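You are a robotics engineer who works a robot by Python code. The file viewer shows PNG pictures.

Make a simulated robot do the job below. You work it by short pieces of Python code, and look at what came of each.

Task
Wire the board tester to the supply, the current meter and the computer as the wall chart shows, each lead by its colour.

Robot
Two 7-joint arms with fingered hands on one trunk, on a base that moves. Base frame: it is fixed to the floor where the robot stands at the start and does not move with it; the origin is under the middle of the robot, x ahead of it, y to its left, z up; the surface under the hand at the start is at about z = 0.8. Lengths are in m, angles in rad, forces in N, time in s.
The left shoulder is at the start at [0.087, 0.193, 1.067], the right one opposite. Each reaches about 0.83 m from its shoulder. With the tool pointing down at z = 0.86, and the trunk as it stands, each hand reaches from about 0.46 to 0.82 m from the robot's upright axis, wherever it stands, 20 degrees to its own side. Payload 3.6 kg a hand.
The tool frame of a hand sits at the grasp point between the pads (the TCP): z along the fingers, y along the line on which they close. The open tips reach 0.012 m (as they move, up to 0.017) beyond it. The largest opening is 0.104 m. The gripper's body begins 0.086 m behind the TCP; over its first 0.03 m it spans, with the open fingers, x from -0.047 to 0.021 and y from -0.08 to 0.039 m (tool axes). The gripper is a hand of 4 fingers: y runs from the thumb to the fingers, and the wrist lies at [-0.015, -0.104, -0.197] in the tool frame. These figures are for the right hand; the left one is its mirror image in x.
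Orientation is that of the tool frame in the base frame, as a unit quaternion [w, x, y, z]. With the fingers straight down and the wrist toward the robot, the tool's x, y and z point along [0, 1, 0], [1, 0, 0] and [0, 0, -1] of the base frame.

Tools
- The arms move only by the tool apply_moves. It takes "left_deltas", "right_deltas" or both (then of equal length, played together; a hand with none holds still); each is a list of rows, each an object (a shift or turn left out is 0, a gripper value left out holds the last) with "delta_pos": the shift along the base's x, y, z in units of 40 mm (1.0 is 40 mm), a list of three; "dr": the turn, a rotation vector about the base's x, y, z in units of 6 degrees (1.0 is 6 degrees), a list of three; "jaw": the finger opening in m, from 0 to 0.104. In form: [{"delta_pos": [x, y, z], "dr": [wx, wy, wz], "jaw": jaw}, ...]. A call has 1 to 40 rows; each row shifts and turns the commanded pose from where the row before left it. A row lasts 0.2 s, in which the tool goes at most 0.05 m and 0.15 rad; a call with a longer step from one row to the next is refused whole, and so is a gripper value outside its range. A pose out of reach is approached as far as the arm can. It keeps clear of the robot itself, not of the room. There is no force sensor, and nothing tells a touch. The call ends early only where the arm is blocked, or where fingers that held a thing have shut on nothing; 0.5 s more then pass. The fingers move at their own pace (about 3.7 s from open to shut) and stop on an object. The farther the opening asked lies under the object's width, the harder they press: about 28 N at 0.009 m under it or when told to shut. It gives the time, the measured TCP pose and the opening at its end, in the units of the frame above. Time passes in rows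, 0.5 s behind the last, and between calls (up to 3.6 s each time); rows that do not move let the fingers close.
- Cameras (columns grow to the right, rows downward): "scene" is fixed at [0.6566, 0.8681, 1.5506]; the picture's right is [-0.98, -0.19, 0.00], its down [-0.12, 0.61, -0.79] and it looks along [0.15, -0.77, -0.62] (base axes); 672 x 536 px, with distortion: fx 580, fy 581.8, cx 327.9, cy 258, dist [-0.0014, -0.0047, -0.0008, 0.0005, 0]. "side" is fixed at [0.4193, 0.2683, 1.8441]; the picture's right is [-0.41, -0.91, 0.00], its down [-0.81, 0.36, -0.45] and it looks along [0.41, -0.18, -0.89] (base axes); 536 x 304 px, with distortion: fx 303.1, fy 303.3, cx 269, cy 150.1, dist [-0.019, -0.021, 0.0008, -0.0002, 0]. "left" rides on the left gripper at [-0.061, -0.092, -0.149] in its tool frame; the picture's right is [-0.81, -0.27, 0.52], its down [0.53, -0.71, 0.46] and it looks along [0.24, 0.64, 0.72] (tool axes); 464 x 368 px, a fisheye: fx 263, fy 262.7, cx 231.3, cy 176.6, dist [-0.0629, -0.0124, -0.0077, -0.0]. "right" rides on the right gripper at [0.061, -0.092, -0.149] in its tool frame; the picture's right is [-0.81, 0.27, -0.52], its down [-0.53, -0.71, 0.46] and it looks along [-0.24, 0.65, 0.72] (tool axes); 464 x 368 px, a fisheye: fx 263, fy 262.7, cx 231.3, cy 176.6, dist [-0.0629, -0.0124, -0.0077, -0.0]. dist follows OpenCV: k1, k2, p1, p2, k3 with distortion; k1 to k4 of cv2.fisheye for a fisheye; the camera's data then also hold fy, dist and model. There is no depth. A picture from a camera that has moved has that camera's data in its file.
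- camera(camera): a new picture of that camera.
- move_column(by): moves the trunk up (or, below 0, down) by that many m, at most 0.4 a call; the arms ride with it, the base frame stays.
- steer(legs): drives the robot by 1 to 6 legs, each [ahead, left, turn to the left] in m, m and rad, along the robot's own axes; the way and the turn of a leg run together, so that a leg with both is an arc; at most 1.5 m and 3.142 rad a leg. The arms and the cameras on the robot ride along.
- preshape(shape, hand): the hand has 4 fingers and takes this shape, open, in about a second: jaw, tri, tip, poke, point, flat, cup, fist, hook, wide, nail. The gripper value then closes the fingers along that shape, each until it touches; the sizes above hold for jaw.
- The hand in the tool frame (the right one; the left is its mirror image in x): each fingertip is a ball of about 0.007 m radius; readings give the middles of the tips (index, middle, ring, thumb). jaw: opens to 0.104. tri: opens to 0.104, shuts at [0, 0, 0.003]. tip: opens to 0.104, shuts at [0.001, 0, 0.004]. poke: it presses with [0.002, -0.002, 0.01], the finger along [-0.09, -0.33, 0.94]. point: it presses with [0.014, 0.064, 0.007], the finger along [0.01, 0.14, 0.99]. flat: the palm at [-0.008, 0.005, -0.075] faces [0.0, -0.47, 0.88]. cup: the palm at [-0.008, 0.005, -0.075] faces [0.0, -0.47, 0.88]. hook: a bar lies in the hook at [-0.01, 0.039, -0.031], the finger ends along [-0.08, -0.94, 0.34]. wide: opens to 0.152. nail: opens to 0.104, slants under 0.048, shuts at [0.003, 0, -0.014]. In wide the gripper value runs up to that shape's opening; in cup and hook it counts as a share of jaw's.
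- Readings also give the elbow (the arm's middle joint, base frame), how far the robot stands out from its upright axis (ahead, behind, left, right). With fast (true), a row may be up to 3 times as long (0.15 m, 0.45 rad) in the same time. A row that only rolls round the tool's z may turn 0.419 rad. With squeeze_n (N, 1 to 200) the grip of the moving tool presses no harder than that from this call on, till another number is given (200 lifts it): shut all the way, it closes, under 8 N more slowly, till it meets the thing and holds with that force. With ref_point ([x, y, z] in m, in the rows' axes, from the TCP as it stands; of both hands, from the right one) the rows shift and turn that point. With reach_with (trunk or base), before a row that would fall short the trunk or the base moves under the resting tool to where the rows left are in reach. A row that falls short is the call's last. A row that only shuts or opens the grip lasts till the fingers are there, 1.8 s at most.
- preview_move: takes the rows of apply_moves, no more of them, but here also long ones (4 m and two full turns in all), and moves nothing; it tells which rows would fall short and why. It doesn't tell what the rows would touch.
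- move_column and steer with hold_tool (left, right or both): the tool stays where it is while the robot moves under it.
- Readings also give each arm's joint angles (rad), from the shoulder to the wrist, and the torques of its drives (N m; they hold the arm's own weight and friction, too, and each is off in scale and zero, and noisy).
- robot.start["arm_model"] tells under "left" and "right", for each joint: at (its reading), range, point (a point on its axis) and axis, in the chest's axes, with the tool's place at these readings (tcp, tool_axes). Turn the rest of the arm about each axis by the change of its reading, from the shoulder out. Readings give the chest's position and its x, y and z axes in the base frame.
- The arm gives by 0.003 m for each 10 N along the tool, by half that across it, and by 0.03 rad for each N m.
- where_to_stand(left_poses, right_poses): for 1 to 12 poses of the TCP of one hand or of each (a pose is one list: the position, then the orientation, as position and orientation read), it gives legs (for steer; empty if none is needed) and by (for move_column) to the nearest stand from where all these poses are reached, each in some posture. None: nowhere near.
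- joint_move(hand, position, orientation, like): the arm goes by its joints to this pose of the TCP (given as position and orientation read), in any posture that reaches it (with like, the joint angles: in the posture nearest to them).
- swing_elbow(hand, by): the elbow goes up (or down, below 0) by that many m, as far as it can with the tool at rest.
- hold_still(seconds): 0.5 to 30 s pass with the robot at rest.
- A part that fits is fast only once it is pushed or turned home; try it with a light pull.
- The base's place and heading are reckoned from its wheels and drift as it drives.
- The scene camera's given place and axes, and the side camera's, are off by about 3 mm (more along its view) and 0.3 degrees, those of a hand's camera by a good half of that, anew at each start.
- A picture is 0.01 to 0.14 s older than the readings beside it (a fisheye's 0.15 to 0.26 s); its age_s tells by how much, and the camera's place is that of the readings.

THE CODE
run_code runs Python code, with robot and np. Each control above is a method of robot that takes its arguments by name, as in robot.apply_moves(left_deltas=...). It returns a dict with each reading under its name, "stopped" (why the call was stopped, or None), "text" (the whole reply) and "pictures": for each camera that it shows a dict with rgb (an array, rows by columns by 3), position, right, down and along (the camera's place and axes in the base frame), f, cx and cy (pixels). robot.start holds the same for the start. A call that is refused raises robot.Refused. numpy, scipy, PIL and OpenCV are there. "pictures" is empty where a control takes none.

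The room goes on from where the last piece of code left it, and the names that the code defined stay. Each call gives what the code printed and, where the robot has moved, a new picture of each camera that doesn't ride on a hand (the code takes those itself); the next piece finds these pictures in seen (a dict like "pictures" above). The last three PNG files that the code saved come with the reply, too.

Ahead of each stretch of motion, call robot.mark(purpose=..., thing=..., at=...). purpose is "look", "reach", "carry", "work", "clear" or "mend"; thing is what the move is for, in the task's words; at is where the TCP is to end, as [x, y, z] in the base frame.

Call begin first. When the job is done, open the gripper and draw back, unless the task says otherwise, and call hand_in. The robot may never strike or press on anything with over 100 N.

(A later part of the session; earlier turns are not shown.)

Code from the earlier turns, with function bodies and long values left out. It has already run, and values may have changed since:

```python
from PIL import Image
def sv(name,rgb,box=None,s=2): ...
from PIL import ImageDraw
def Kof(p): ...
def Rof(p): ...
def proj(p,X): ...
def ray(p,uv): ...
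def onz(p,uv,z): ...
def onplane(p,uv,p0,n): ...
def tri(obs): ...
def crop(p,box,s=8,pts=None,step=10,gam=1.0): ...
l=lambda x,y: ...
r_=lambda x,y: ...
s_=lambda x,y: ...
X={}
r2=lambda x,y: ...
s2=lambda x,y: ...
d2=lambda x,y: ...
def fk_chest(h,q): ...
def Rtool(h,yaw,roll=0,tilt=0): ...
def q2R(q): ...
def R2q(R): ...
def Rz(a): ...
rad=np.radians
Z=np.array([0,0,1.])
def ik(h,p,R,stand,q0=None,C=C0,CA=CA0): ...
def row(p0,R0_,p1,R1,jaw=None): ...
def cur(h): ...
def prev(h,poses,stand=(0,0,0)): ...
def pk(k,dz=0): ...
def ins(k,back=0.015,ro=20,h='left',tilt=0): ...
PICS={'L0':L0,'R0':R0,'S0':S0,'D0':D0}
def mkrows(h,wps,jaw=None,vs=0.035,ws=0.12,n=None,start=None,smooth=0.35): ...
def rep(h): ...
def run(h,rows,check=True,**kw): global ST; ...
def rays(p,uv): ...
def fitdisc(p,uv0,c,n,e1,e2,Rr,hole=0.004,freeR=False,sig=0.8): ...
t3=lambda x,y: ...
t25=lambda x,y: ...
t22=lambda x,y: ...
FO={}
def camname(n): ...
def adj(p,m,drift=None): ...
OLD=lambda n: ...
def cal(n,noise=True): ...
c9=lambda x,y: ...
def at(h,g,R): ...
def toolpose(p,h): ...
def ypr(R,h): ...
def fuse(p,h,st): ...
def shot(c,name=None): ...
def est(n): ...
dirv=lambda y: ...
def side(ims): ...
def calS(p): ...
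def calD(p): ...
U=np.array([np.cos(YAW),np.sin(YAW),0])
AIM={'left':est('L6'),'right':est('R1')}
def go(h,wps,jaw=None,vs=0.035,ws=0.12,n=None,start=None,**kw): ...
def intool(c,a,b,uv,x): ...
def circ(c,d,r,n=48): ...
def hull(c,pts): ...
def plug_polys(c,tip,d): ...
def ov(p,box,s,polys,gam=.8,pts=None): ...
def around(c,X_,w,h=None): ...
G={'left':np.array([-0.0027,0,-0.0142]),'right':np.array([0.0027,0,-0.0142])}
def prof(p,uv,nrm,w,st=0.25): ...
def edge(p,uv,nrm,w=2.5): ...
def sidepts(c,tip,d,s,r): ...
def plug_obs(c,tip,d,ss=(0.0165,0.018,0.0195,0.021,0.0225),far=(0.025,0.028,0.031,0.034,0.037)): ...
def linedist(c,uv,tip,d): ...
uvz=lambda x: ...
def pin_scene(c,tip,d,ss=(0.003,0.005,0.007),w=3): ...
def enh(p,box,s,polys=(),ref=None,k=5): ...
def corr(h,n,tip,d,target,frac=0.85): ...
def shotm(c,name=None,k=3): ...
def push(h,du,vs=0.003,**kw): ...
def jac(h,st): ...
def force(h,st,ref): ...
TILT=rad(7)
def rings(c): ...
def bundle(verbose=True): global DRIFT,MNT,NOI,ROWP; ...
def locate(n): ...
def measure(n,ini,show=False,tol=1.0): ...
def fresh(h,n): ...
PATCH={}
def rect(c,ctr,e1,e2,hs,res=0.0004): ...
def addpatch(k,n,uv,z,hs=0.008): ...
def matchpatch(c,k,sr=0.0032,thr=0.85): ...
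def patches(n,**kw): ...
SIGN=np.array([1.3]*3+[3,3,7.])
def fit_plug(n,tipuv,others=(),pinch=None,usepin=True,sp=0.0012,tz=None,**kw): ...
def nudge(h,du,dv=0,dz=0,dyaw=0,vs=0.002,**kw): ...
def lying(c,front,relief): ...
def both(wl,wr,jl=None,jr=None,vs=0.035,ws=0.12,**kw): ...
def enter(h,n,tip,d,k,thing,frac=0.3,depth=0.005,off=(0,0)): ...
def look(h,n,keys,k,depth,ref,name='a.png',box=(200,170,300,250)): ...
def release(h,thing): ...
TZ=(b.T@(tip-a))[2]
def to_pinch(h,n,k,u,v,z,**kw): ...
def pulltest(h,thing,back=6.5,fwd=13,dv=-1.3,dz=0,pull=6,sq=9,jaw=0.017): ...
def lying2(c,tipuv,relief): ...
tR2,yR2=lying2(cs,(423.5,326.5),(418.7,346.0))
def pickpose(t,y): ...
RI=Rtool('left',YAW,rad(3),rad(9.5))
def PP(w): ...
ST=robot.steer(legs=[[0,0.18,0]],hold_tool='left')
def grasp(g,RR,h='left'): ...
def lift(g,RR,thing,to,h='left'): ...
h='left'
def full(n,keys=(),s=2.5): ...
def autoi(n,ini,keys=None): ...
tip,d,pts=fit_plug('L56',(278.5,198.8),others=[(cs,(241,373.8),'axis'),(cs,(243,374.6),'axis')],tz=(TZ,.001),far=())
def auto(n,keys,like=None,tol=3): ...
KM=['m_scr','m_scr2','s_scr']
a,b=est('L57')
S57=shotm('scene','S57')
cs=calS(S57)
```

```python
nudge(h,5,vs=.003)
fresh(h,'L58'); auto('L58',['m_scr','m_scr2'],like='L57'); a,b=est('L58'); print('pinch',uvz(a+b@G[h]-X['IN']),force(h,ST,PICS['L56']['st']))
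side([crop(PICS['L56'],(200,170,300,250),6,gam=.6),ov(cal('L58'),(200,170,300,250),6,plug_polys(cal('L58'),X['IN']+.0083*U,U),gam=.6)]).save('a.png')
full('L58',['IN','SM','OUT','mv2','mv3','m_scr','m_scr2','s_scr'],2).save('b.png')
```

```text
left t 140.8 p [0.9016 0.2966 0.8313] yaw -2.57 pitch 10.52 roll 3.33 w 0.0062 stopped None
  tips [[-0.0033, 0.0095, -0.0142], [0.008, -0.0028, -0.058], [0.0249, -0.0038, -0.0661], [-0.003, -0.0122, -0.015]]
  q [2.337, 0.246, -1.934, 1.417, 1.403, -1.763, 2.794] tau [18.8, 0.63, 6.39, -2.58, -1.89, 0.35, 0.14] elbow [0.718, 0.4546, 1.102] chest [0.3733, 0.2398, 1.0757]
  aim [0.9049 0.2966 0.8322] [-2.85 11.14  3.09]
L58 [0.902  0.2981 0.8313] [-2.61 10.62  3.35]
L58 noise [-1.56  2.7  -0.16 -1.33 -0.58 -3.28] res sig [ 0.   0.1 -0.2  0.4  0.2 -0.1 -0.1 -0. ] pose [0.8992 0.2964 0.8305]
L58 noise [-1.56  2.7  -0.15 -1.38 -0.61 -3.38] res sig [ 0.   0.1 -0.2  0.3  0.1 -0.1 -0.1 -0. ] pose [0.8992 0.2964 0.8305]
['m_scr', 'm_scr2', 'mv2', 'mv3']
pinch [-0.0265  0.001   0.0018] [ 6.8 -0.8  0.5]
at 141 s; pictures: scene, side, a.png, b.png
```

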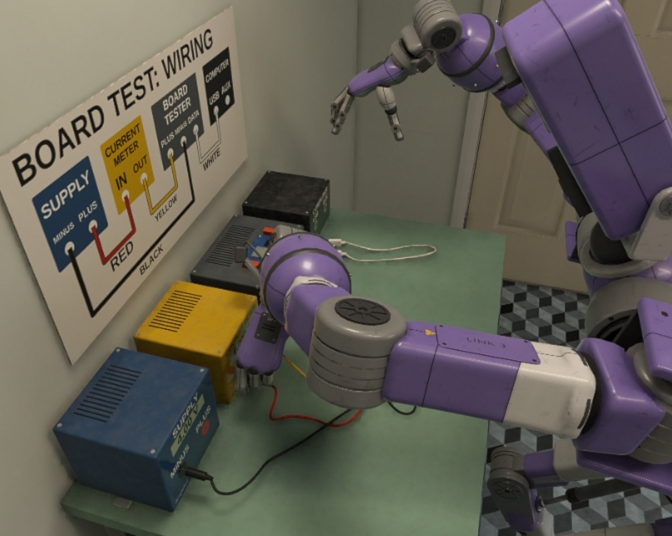

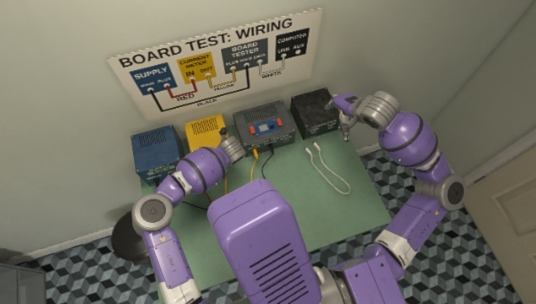

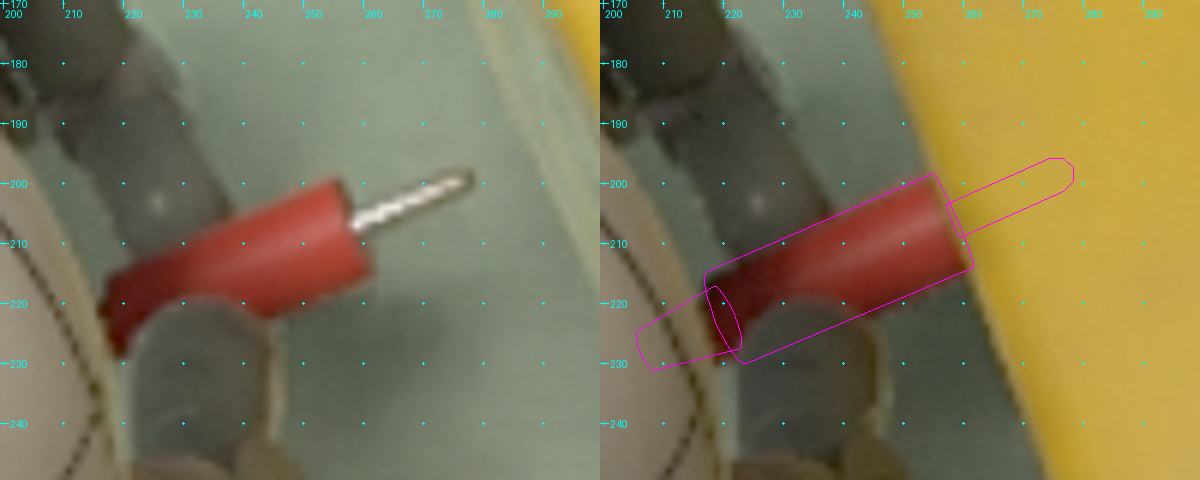

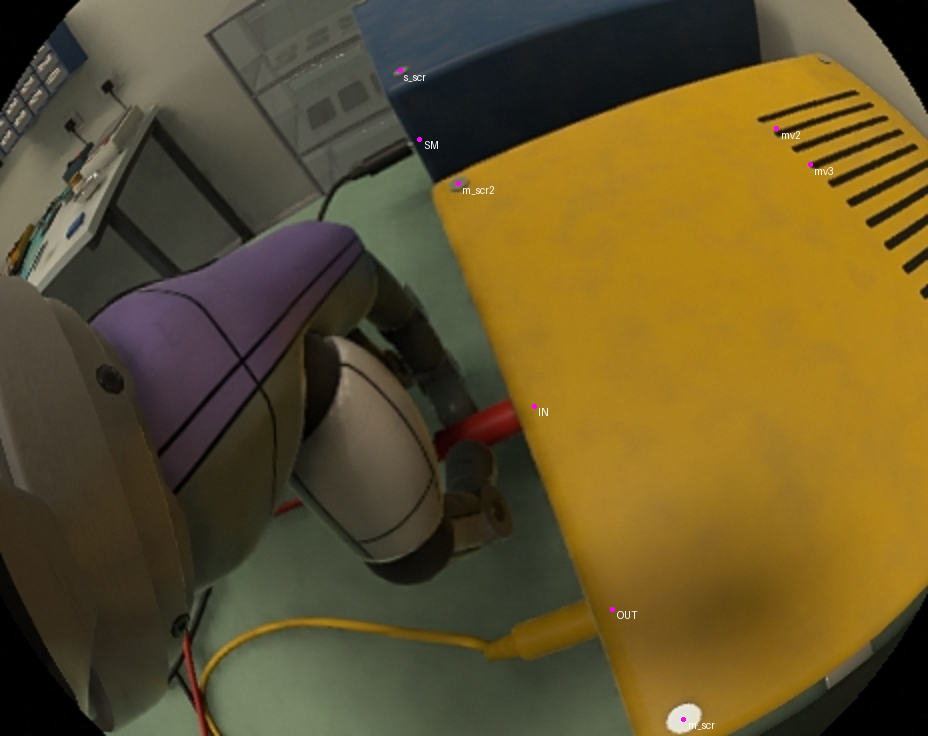

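```python
robot.mark(purpose='work',thing='press red plug home in the current meter IN',at=(AIM[h][0]-0.008*U).tolist())
run(h,[{'jaw':.017}],check=False)
fresh(h,'L59'); auto('L59',['m_scr','m_scr2'],like='L58')
to_pinch(h,'L59','IN',-42.5,3.5,2.0,vs=.008)
fresh(h,'L60'); auto('L60',['m_scr','m_scr2'],like='L59'); a,b=est('L60'); print('pinch',uvz(a+b@G[h]-X['IN']))
side([ov(cal(n),(200,170,300,250),6,plug_polys(cal(n),X['IN']+.0083*U,U),gam=.6) for n in('L59','L60')]).save('a.png')
```

```text
left t 142.3 p [0.9048 0.2969 0.8308] yaw -2.56 pitch 10.64 roll 3.45 w 0.0162 stopped None
  tips [[-0.0028, 0.0142, -0.0132], [0.009, -0.0037, -0.0491], [0.0251, -0.0067, -0.0576], [-0.0034, -0.016, -0.0146]]
  q [2.337, 0.244, -1.934, 1.41, 1.401, -1.759, 2.789] tau [17.58, 0.64, 5.8, -1.48, -0.44, -0.6, -0.05] elbow [0.719, 0.4534, 1.1026] chest [0.3741, 0.2396, 1.0756]
L59 [0.9045 0.2976 0.8302] [-2.64 10.54  3.38]
L59 noise [-0.95  2.02 -1.47 -1.11 -0.49 -3.38] res sig [ 0.1  0.2 -0.2  0.2  0.  -0.1  0.  -0. ] pose [0.9028 0.2955 0.8306]
L59 noise [-0.95  2.02 -1.48 -1.08 -0.46 -3.31] res sig [ 0.1  0.2 -0.2  0.2  0.1 -0.1 -0.  -0. ] pose [0.9028 0.2955 0.8306]
['m_scr', 'm_scr2', 'mv2', 'mv3']
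left t 143.6 p [0.884  0.3021 0.8327] yaw -2.55 pitch 10.75 roll 3.44 w 0.0162 stopped None
  tips [[-0.0028, 0.0142, -0.0132], [0.0096, -0.0037, -0.0481], [0.0245, -0.0068, -0.0563], [-0.0022, -0.0164, -0.0138]]
  q [2.353, 0.283, -1.943, 1.517, 1.415, -1.766, 2.857] tau [16.72, 0.98, 5.89, -1.03, -0.47, -0.57, -0.09] elbow [0.7128, 0.4671, 1.1104] chest [0.3752, 0.2395, 1.0771]
  aim [0.8857 0.3015 0.8323] [-2.85 11.14  3.09]
L60 [0.8863 0.303  0.8321] [-2.51 10.78  3.29]
L60 noise [-0.98  3.01 -0.43 -1.01  0.22 -0.47] res sig [-0.1  0.  -0.2  0.4  0.3 -0.1  0.  -0.1] pose [0.884  0.3007 0.8312]
L60 noise [-0.98  3.01 -0.41 -1.05  0.2  -0.61] res sig [-0.1  0.1 -0.2  0.4  0.2 -0.1  0.  -0.1] pose [0.884  0.3007 0.8311]
['m_scr', 'm_scr2', 'mv2', 'mv3']
pinch [-0.0421  0.0039  0.0025]
at 144 s; pictures: scene, side, a.png
```

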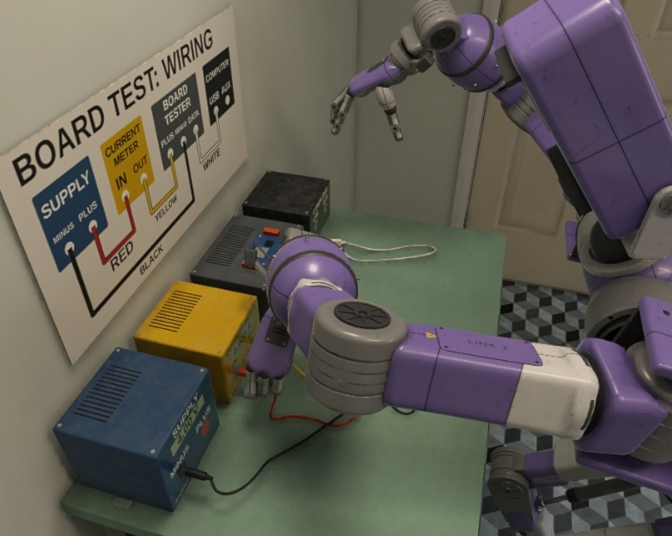

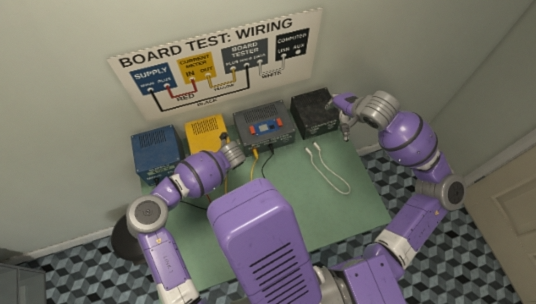

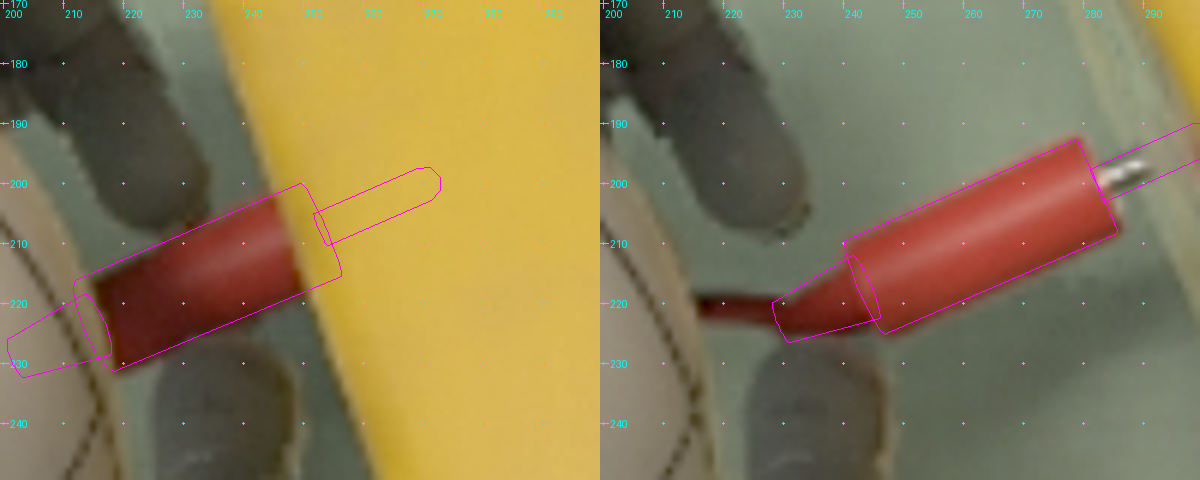

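```python
run(h,[{'jaw':0.0}],check=False,squeeze_n=14)
fresh(h,'L61')
nudge(h,7.5,vs=.003)
def look(h,n,keys,k,depth,ref,name='a.png',box=(200,170,300,250),like=None):
    fresh(h,n); auto(n,keys,like=like); a,b=est(n); print('pinch',uvz(a+b@G[h]-X[k]),'F',force(h,ST,PICS[ref]['st'])); c=cal(n)
    side([crop(PICS[ref],box,6,gam=.6),ov(c,box,6,plug_polys(c,X[k]+depth*U,U),gam=.6)]).save(name)
look(h,'L62',['m_scr','m_scr2'],'IN',0.0083,'L61',like='L60')
```

```text
left t 145.4 p [0.8838 0.3023 0.8326] yaw -2.56 pitch 10.64 roll 3.45 w 0.0 stopped None
  tips [[-0.0054, 0.0026, -0.0148], [0.0087, -0.004, -0.051], [0.025, -0.0076, -0.0595], [-0.0019, -0.0125, -0.014]]
  q [2.353, 0.283, -1.943, 1.517, 1.415, -1.766, 2.857] tau [17.3, 0.12, 5.82, -1.4, -0.48, -0.55, -0.03] elbow [0.7128, 0.4671, 1.1104] chest [0.3751, 0.2395, 1.0771]
L61 [0.8862 0.3029 0.8319] [-2.52 10.75  3.28]
left t 146.6 p [0.8871 0.3018 0.8302] yaw -2.69 pitch 10.53 roll 3.32 w 0.0 stopped None
  tips [[-0.0043, 0.0042, -0.013], [0.0084, -0.0026, -0.0578], [0.0251, -0.0051, -0.0655], [-0.0008, -0.0119, -0.0151]]
  q [2.347, 0.274, -1.943, 1.496, 1.412, -1.765, 2.843] tau [18.9, 0.71, 6.55, -3.71, -2.32, 0.42, 0.13] elbow [0.7168, 0.4615, 1.1076] chest [0.3745, 0.2403, 1.0769]
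  aim [0.8932 0.3008 0.8323] [-2.85 11.14  3.09]
L62 [0.8883 0.3006 0.8304] [-2.73 10.52  3.33]
L62 noise [-1.96  1.31  0.15 -1.03 -1.15 -3.01] res sig [ 0.1  0.  -0.3  0.2] pose [0.8858 0.3003 0.8302]
L62 noise [-2.04  1.27  0.03 -0.66 -0.58 -3.08] res sig [-0.1 -0.1 -0.3  0.3  0.2 -0.2  0.1 -0. ] pose [0.8858 0.3004 0.8304]
['m_scr', 'm_scr2', 'mv2', 'mv3']
pinch [-0.0402  0.0037  0.0017] F [ 9.5 -0.6 -0.5]
at 147 s; pictures: scene, side, a.png
```

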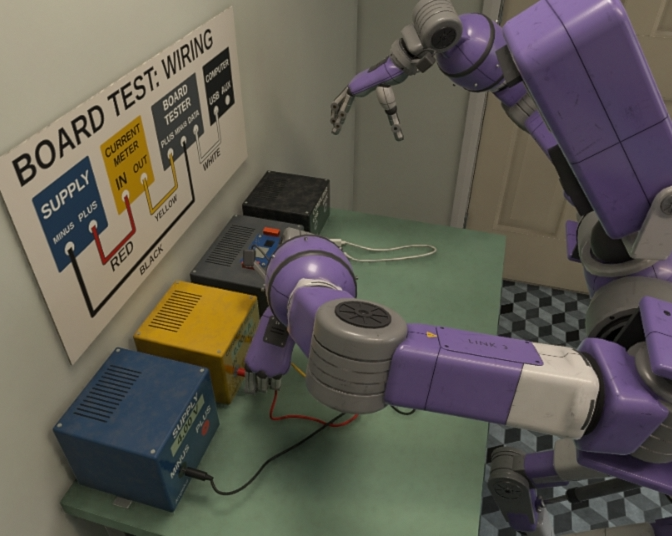

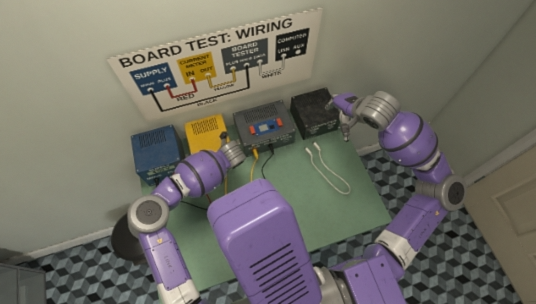

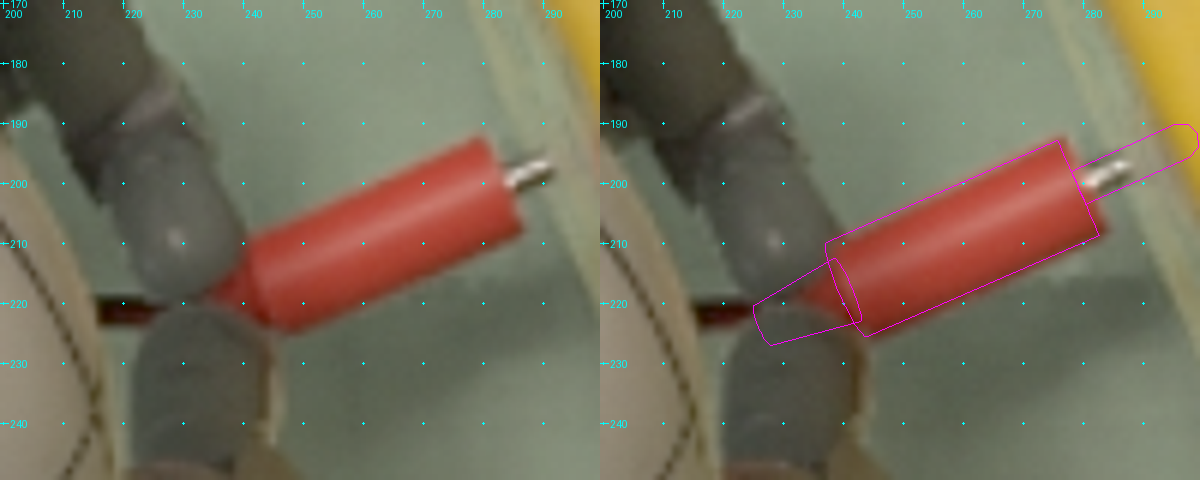

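```python
nudge(h,8,0,0.5,vs=.003)
look(h,'L63',['m_scr','m_scr2'],'IN',0.014,'L61',like='L62')
cs=calS(shotm('scene','S63')); ov(cs,around(cs,X['IN']-0.008*U,14),20,plug_polys(cs,X['IN']+.014*U,U)[:1]+rings(cs),gam=.7).save('b.png')
```

```text
left t 147.5 p [0.8943 0.3011 0.8311] yaw -2.57 pitch 10.41 roll 3.33 w 0.0 stopped None
  tips [[-0.0043, 0.0042, -0.013], [0.0084, -0.0026, -0.0578], [0.0251, -0.0051, -0.0655], [0.0006, -0.0119, -0.0158]]
  q [2.342, 0.265, -1.941, 1.459, 1.408, -1.761, 2.815] tau [21.02, 1.04, 6.83, -4.9, -3.39, 1.09, 0.27] elbow [0.7182, 0.4612, 1.1062] chest [0.3735, 0.2393, 1.0776]
  aim [0.9012 0.3001 0.8328] [-2.85 11.14  3.09]
L63 [0.8949 0.3026 0.8322] [-2.62 10.47  3.3 ]
L63 noise [-1.68  3.53  0.   -1.38 -0.72  0.14] res sig [ 0.   0.1 -0.1  0.2] pose [0.8915 0.3004 0.831 ]
L63 noise [-1.7   3.55 -0.03 -1.19 -0.46  0.01] res sig [-0.1  0.1 -0.2  0.3  0.1 -0.1  0.   0. ] pose [0.8915 0.3004 0.831 ]
['m_scr', 'm_scr2', 'mv2', 'mv3']
pinch [-0.0345  0.0043  0.0023] F [15.1 -1.  -0.1]
at 148 s; pictures: scene, side, a.png, b.png
```

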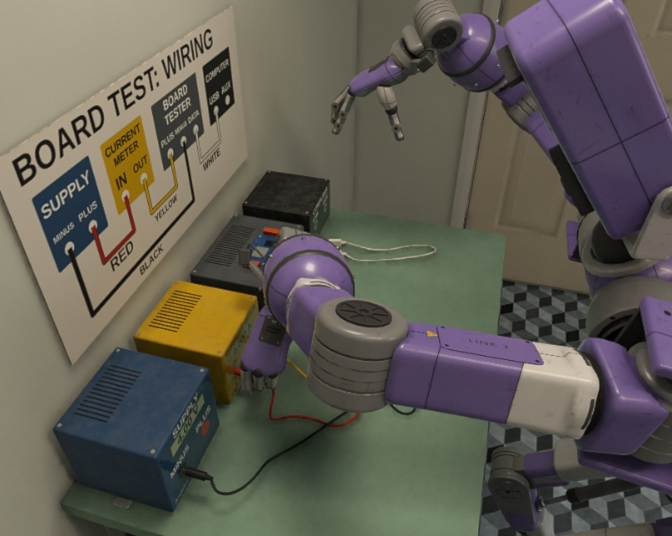

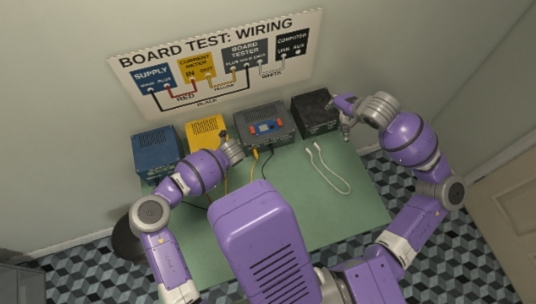

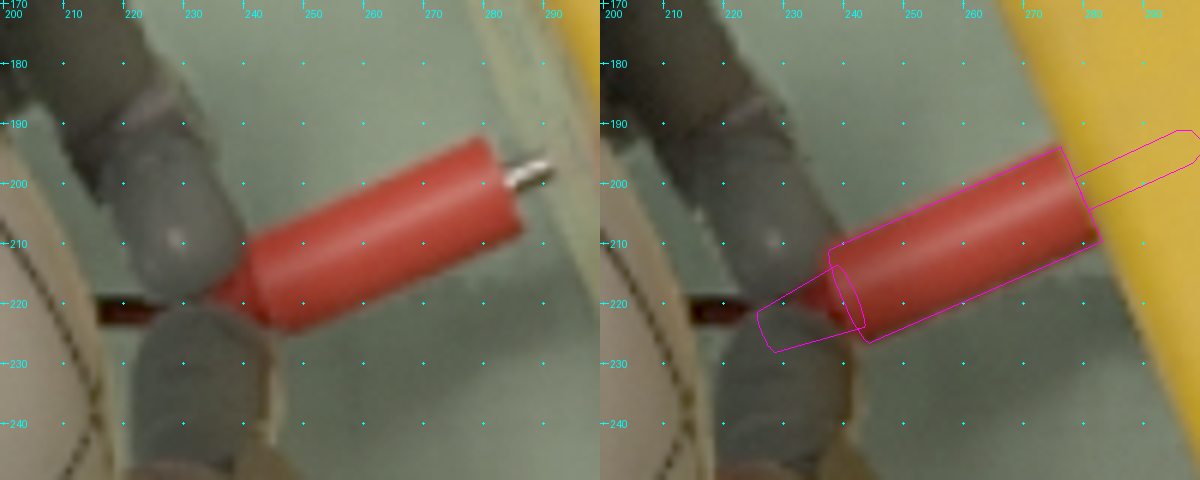

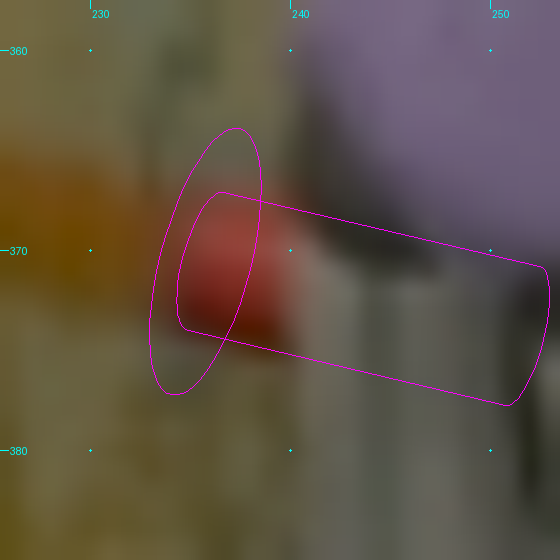

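```python
pulltest(h,'red plug in the current meter IN')
look(h,'L64',['m_scr','m_scr2'],'IN',0.014,'L61',like='L63')
```

```text
left t 149.2 p [0.9059 0.3002 0.8328] yaw -2.56 pitch 10.53 roll 3.45 w 0.021 stopped None
  tips [[-0.0023, 0.0175, -0.0126], [0.0092, -0.0037, -0.0476], [0.0246, -0.0073, -0.0563], [-0.0032, -0.018, -0.0143]]
  q [2.334, 0.248, -1.936, 1.403, 1.398, -1.756, 2.78] tau [17.46, 1.09, 5.67, -1.3, -0.56, -0.51, -0.06] elbow [0.7168, 0.4559, 1.1079] chest [0.3747, 0.2402, 1.0778]
left t 150.7 p [0.9061 0.3    0.833 ] yaw -2.56 pitch 10.53 roll 3.45 w 0.0051 stopped None
  tips [[-0.0039, 0.0081, -0.0127], [0.0087, -0.0041, -0.0509], [0.0248, -0.0072, -0.0586], [-0.0031, -0.0137, -0.0153]]
  q [2.334, 0.248, -1.936, 1.403, 1.396, -1.756, 2.78] tau [17.59, 0.51, 5.54, -1.6, -0.4, -0.66, -0.08] elbow [0.7168, 0.4559, 1.1079] chest [0.3747, 0.2401, 1.0778]
left t 151.6 p [0.9034 0.2991 0.8322] yaw -2.57 pitch 10.64 roll 3.33 w 0.0039 stopped None
  tips [[-0.0046, 0.0069, -0.0131], [0.008, -0.0039, -0.0581], [0.0247, -0.0053, -0.065], [-0.0053, -0.0139, -0.0154]]
  q [2.335, 0.255, -1.932, 1.424, 1.398, -1.763, 2.796] tau [15.85, 0.02, 5.53, 0.2, 0.98, -1.39, -0.25] elbow [0.7155, 0.4571, 1.1056] chest [0.3749, 0.2395, 1.0771]
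  aim [0.9015 0.2988 0.8328] [-2.85 11.14  3.09]
pull [-8.  -0.1  1. ]
L64 [0.9031 0.3005 0.8318] [-2.56 10.64  3.45]
L64 noise [ -4.2    4.29  -0.32  -2.45  -2.58 -17.28] res sig [ 0.4  0.1 -0.7  0.4] pose [0.8973 0.2983 0.8312]
drop m_scr [-1.9676 -4.4246]
L64 noise [-5.    3.95  0.8  -1.66 -1.58 -2.67] res sig [-0.3  0.3] pose [0.8964 0.2997 0.8309]
['m_scr2']
pinch [-0.0296  0.004   0.0022] F [-7.7  0.4  0.6]
at 152 s; pictures: scene, side, a.png
```

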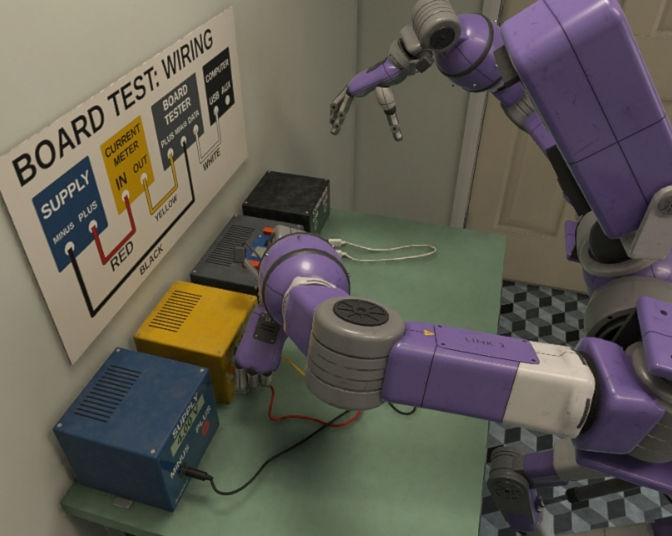

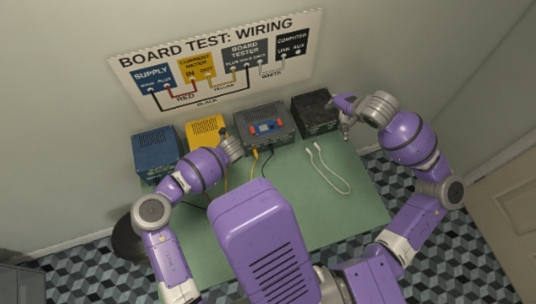

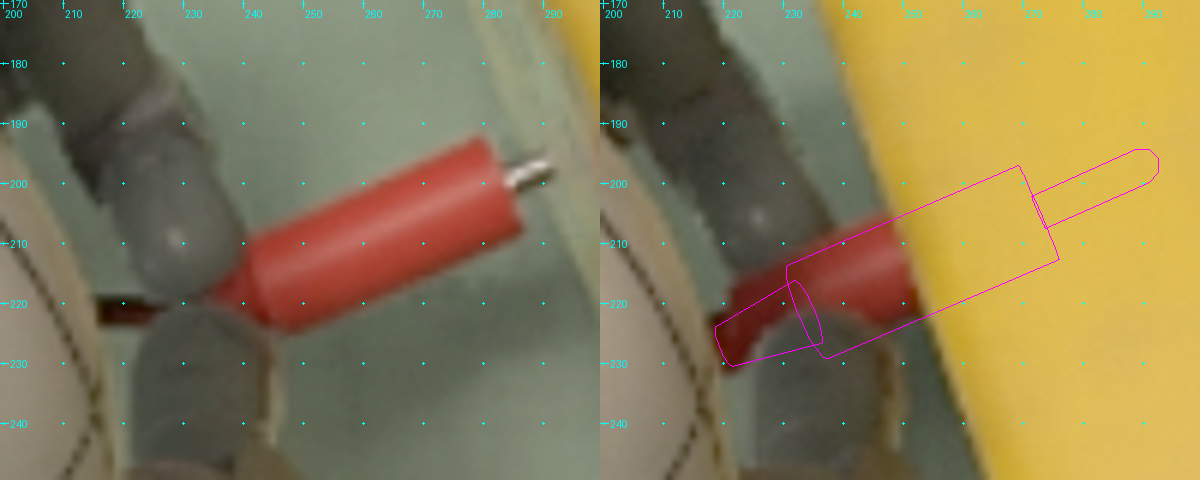

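```python
import io,contextlib
def auto(n,keys,like=None,tol=2):
    starts=[np.zeros(6)]+([NOI[like].copy(),NOI[like]/2] if like else [])+[np.r_[np.array(v)*1e-3,0,0,0] for v in [(-1,2,-1),(2,0,0),(-2,0,0),(0,2.5,0),(0,-2.5,0),(2,3,0),(-3,3,0),(2,-3,0),(-3,-3,0)]]
    best=None
    for s0 in starts:
        NOI[n]=s0.copy()
        with contextlib.redirect_stdout(io.StringIO()):
            for it in range(3):
                c=cal(n); ini={k:proj(c,X[k])[0] for k in keys}; FO[n]={}; measure(n,ini,False,tol=99)
                for k in list(FO[n]):
                    if np.linalg.norm(FO[n][k]-ini[k])>(tol if it else 12): del FO[n][k]
                patches(n)
                if FO[n]: locate(n)
        c=cal(n); e=np.array([np.linalg.norm(proj(c,X[k])[0]-u) for k,u in FO[n].items()]); sc=(e<0.6).sum()-0.01*np.sum((NOI[n]*1e3/SIGN)**2)
        if best is None or sc>best[0]: best=(sc,dict(FO[n]))
        if all(k in FO[n] for k in keys) and len(e)>=3 and e.max()<0.6: best=(sc,dict(FO[n])); break
    FO[n]=best[1]; locate(n); print(list(FO[n]))
auto('L64',['m_scr','m_scr2'],like='L63'); a,b=est('L64'); print('pinch',uvz(a+b@G[h]-X['IN']))
ov(cal('L64'),(200,170,300,250),6,plug_polys(cal('L64'),X['IN']+.014*U,U),gam=.6).save('a.png')
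S64=shotm('scene','S64'); D64=shotm('side','D64')
crop(calS(S64),(300,330,480,450),6,gam=.7).save('b.png')
full('L64',[],2).save('c.png')
```

```text
L64 noise [ 0.48  2.14 -1.96 -1.19  0.42 -2.84] res sig [ 0.2  0.2 -0.1  0.2  0.1 -0.1 -0.  -0. ] pose [0.9027 0.2974 0.832 ]
['m_scr', 'm_scr2', 'mv2', 'mv3']
pinch [-0.0232  0.0023  0.0033]
at 152 s; pictures: a.png, b.png, c.png
```

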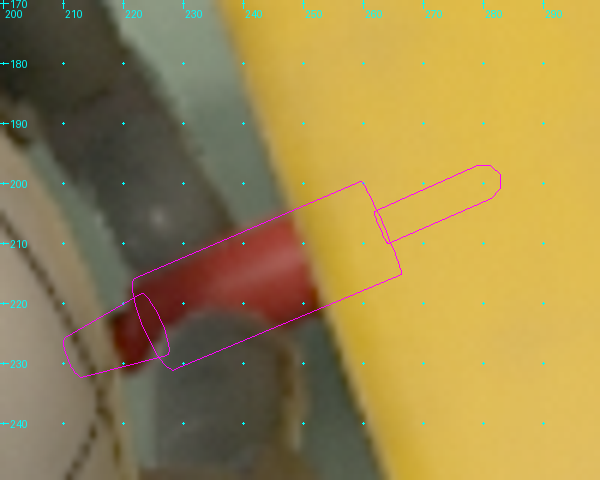

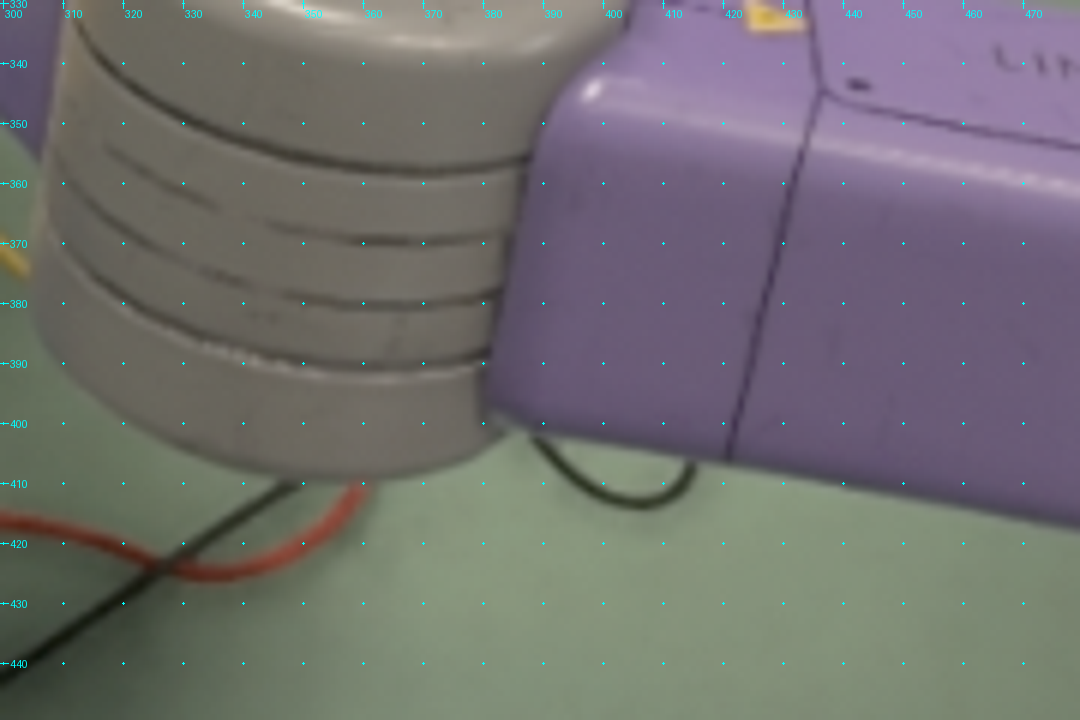

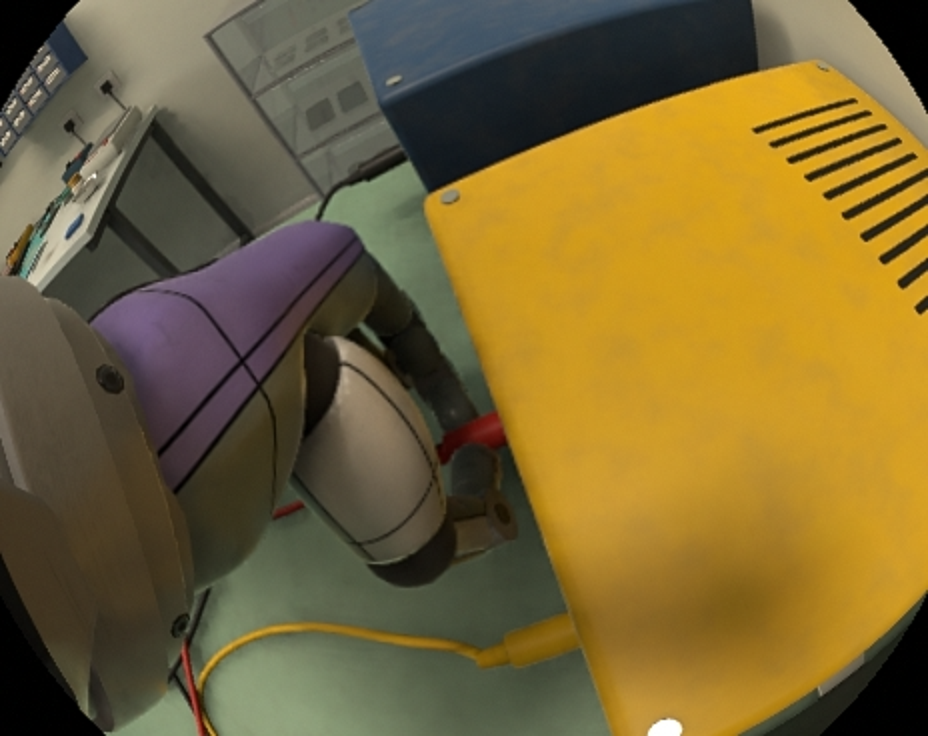

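```python
release(h,'red plug in the current meter IN')
p,R=AIM[h]
g,RR=pickpose(tR2,-92)
w=[(p-0.012*U+0.045*Z,R),at(h,np.array([0.79,0.23,0.905]),Rtool(h,rad(-45),0,TILT)),at(h,g+np.array([0.005,0.015,0.06]),RR)]
robot.mark(purpose='reach',thing='other plug of the red lead',at=at(h,g,RR)[0].tolist())
go(h,w,jaw=0.02)
fresh(h,'L65'); S65=shotm('scene','S65'); cs=calS(S65)
full('L65',[],2.5).save('a.png')
ov(cs,around(cs,X['IN']-0.015*U,22),14,plug_polys(cs,X['IN']+.014*U,U)[:1]+rings(cs),gam=.7).save('b.png')
```

```text
left t 153.1 p [0.9    0.2985 0.8318] yaw -2.56 pitch 10.64 roll 3.45 w 0.0207 stopped None
  tips [[-0.0026, 0.0176, -0.0137], [0.0083, -0.002, -0.0479], [0.0248, -0.0074, -0.0562], [-0.0027, -0.0178, -0.0147]]
  q [2.335, 0.257, -1.932, 1.433, 1.4, -1.765, 2.801] tau [17.52, 0.29, 5.83, -1.5, -0.46, -0.56, -0.06] elbow [0.7155, 0.4571, 1.1056] chest [0.3752, 0.2392, 1.0777]
left t 156.8 p [0.6473 0.1498 0.8474] yaw -91.14 pitch 7.05 roll 0.01 w 0.0204 stopped None
  tips [[-0.0016, 0.0179, -0.0141], [0.0083, -0.002, -0.0479], [0.0253, -0.0071, -0.0543], [-0.0027, -0.0178, -0.0147]]
  q [2.48, 0.08, -1.857, 2.386, 1.068, -1.573, 2.468] tau [11.94, 2.13, 5.38, -0.6, -0.48, -0.43, -0.1] elbow [0.707, 0.4019, 1.1581] chest [0.3754, 0.2384, 1.0782]
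  aim [0.6468 0.1491 0.849 ] [-91.   7.  -0.]
L65 [0.6477 0.1495 0.8483] [-91.19   7.11   0.  ]
at 157 s; pictures: scene, side, a.png, b.png
```

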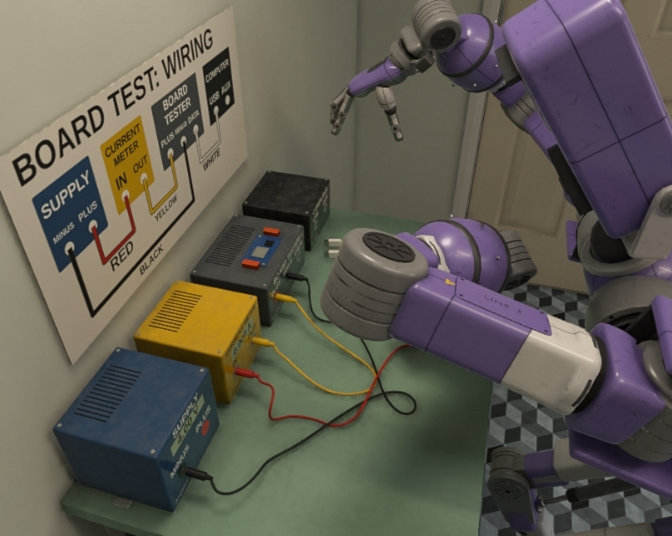

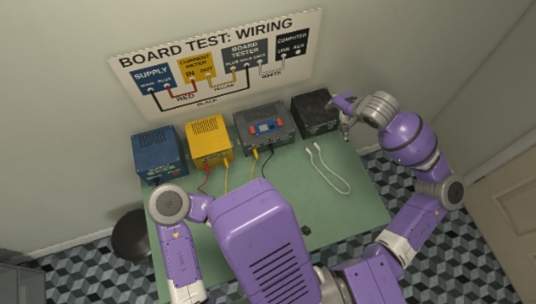

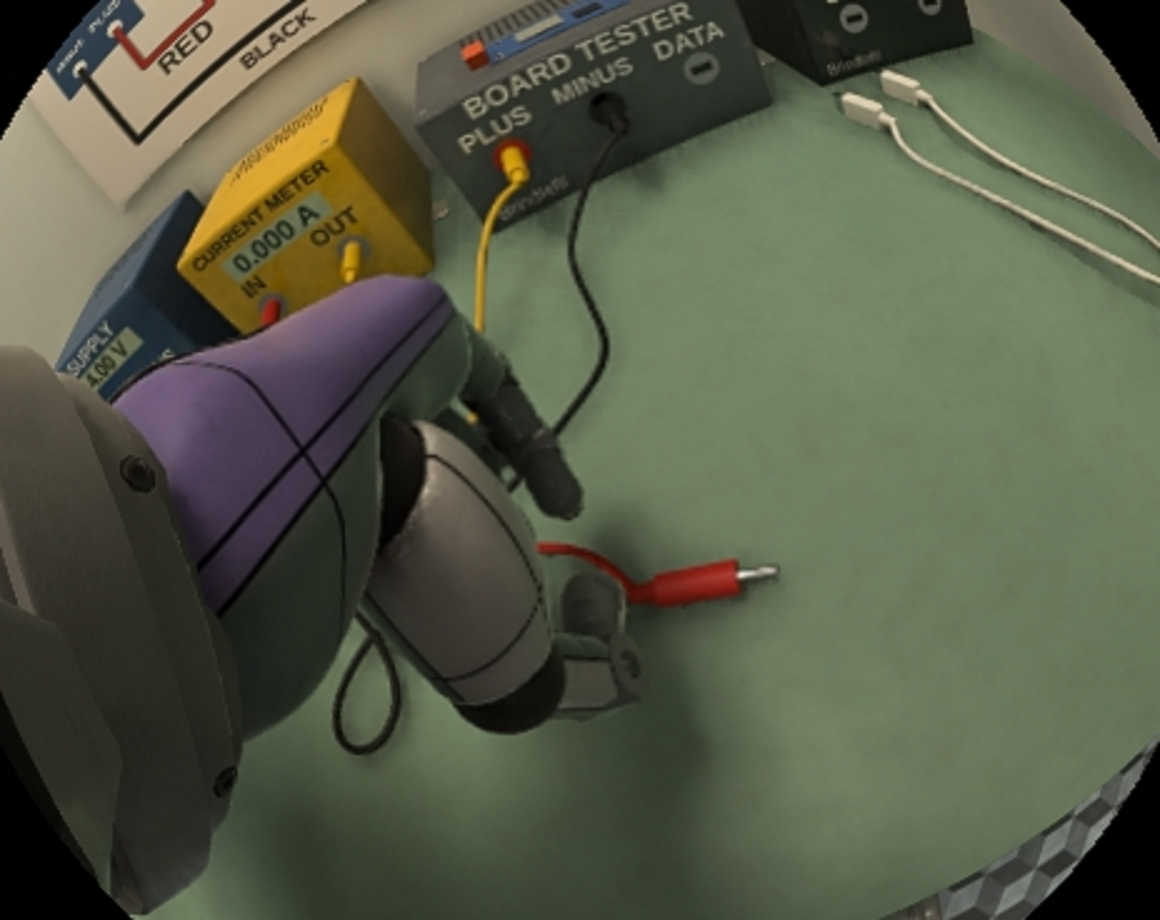

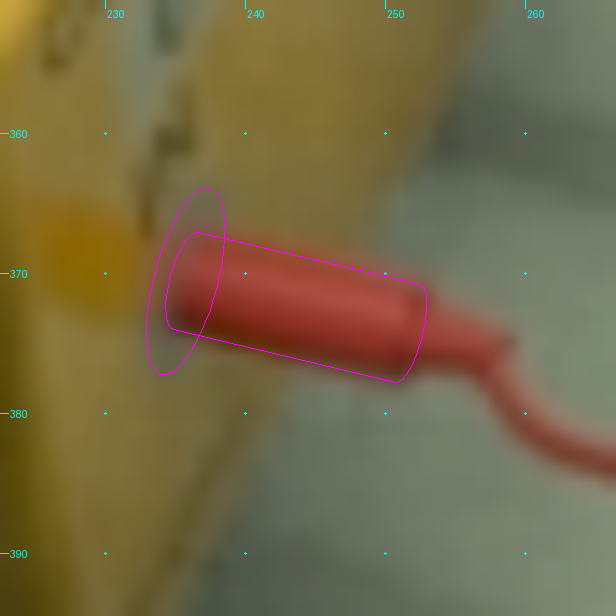

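```python
auto('L65',['DATA','USB'])
c=cal('L65')
side([crop(c,(240,205,325,260),8,gam=.7)]).save('a.png')
crop(cs,(250,320,430,450),6,gam=.7).save('b.png')
tR2,yR2=lying2(c,(311.5,228.3),(254,237.3))
```

```text
L65 noise [ 0.31  0.2  -0.16  1.15  0.7  -2.54] res sig [ 0.8 -0.4  0.1 -0.1  0.1 -0.5 -0.5 -0.3  0.2  0.5 -0.6  0.7] pose [0.6475 0.1491 0.8482]
['DATA', 'USB', 'tab1', 'tv2', 'chip1', 'chip2']
tip [0.6366 0.1024 0.8049] len 0.0493 yaw -110.9
at 157 s; pictures: a.png, b.png
```

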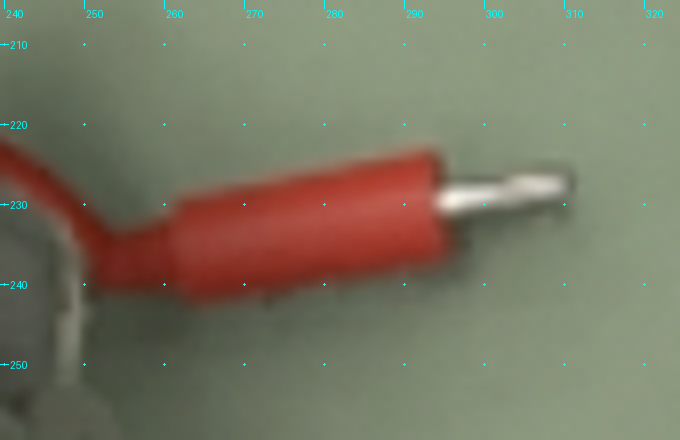

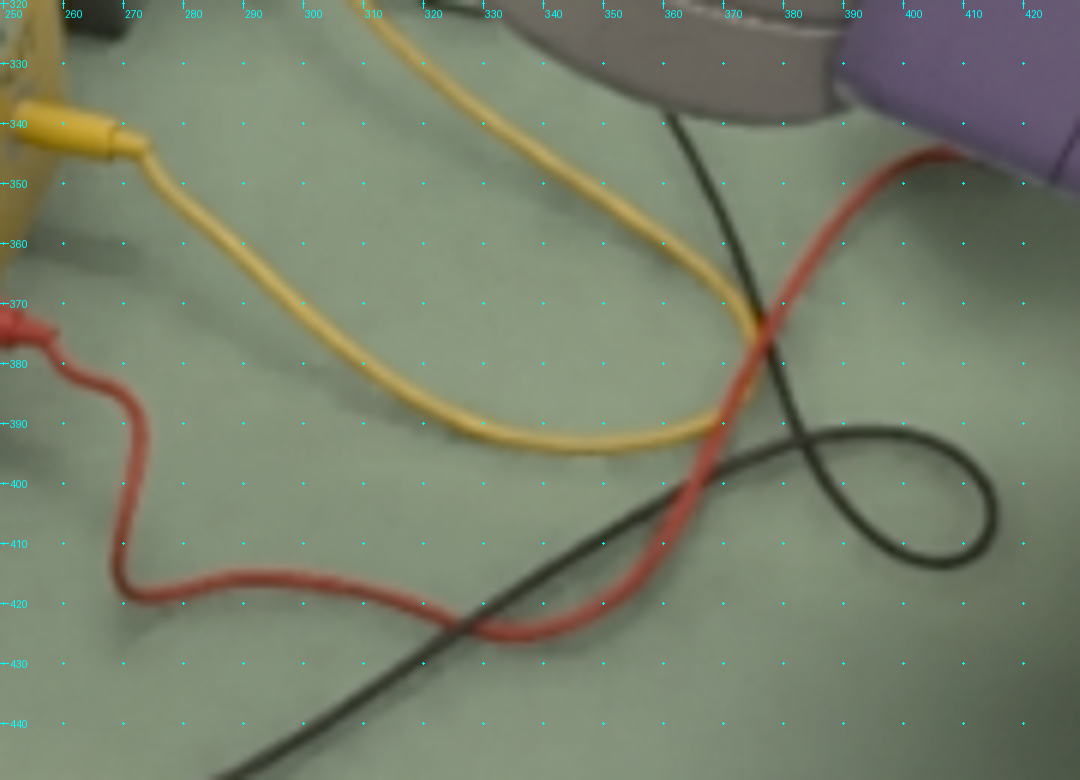

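```python
tR2,yR2=lying2(c,(311.3,227.4),(252.3,237.4))
g,RR=pickpose(tR2,yR2)
print(g, prev(h,[at(h,g,RR),at(h,np.array([0.72,0.22,0.89]),Rtool(h,rad(-70),0,TILT)),at(h,np.array([0.81,0.35,0.89]),Rtool(h,rad(-28),rad(2),TILT)),at(h,X['SP']-0.066*U,RI),at(h,X['SP']-0.02*U,RI)]))
robot.mark(purpose='reach',thing='other plug of the red lead',at=at(h,g,RR)[0].tolist())
go(h,[at(h,g+0.022*Z,RR)],vs=0.02)
fresh(h,'L66'); auto('L66',['DATA','USB'],like='L65'); c=cal('L66')
ov(c,(210,185,310,255),8,plug_polys(c,tR2,dirv(yR2)),gam=.7).save('a.png')
a,b=est('L66'); print('pinch-g',(a+b@G[h]-g))
```

```text
tip [0.6374 0.1022 0.8049] len 0.0507 yaw -110.1
[0.65   0.1342 0.8034] every row is in reach
left fingertips at the last pose, as now bent (base frame): [[0.917, 0.423, 0.843], [0.9, 0.406, 0.876], [0.881, 0.404, 0.88], [0.914, 0.388, 0.846]]
left t 158.0 p [0.6493 0.1348 0.8103] yaw -109.08 pitch 7.16 roll 0.03 w 0.0204 stopped None
  tips [[-0.0016, 0.0179, -0.0141], [0.0083, -0.002, -0.0479], [0.0253, -0.0071, -0.0543], [-0.0027, -0.0178, -0.0147]]
  q [2.426, 0.133, -2.0, 2.374, 0.806, -1.344, 2.229] tau [12.07, 1.77, 5.52, 0.22, -0.62, -0.37, -0.11] elbow [0.7125, 0.4175, 1.1336] chest [0.3754, 0.2383, 1.0781]
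  aim [0.6503 0.1351 0.811 ] [-109.13    7.     -0.  ]
L66 [0.6498 0.1354 0.8111] [-109.09    7.24   -0.09]
L66 noise [ 0.49 -0.18  0.09 -0.6   1.12 -3.25] res sig [-0.6  0.3 -0.2 -0.1  0.2  0.7 -0.  -0.2  0.9 -0.7] pose [0.6495 0.1348 0.8108]
['DATA', 'USB', 'tab1', 'chip1', 'chip2']
pinch-g [-0.0008 -0.0003  0.0218]
at 158 s; pictures: scene, side, a.png
```

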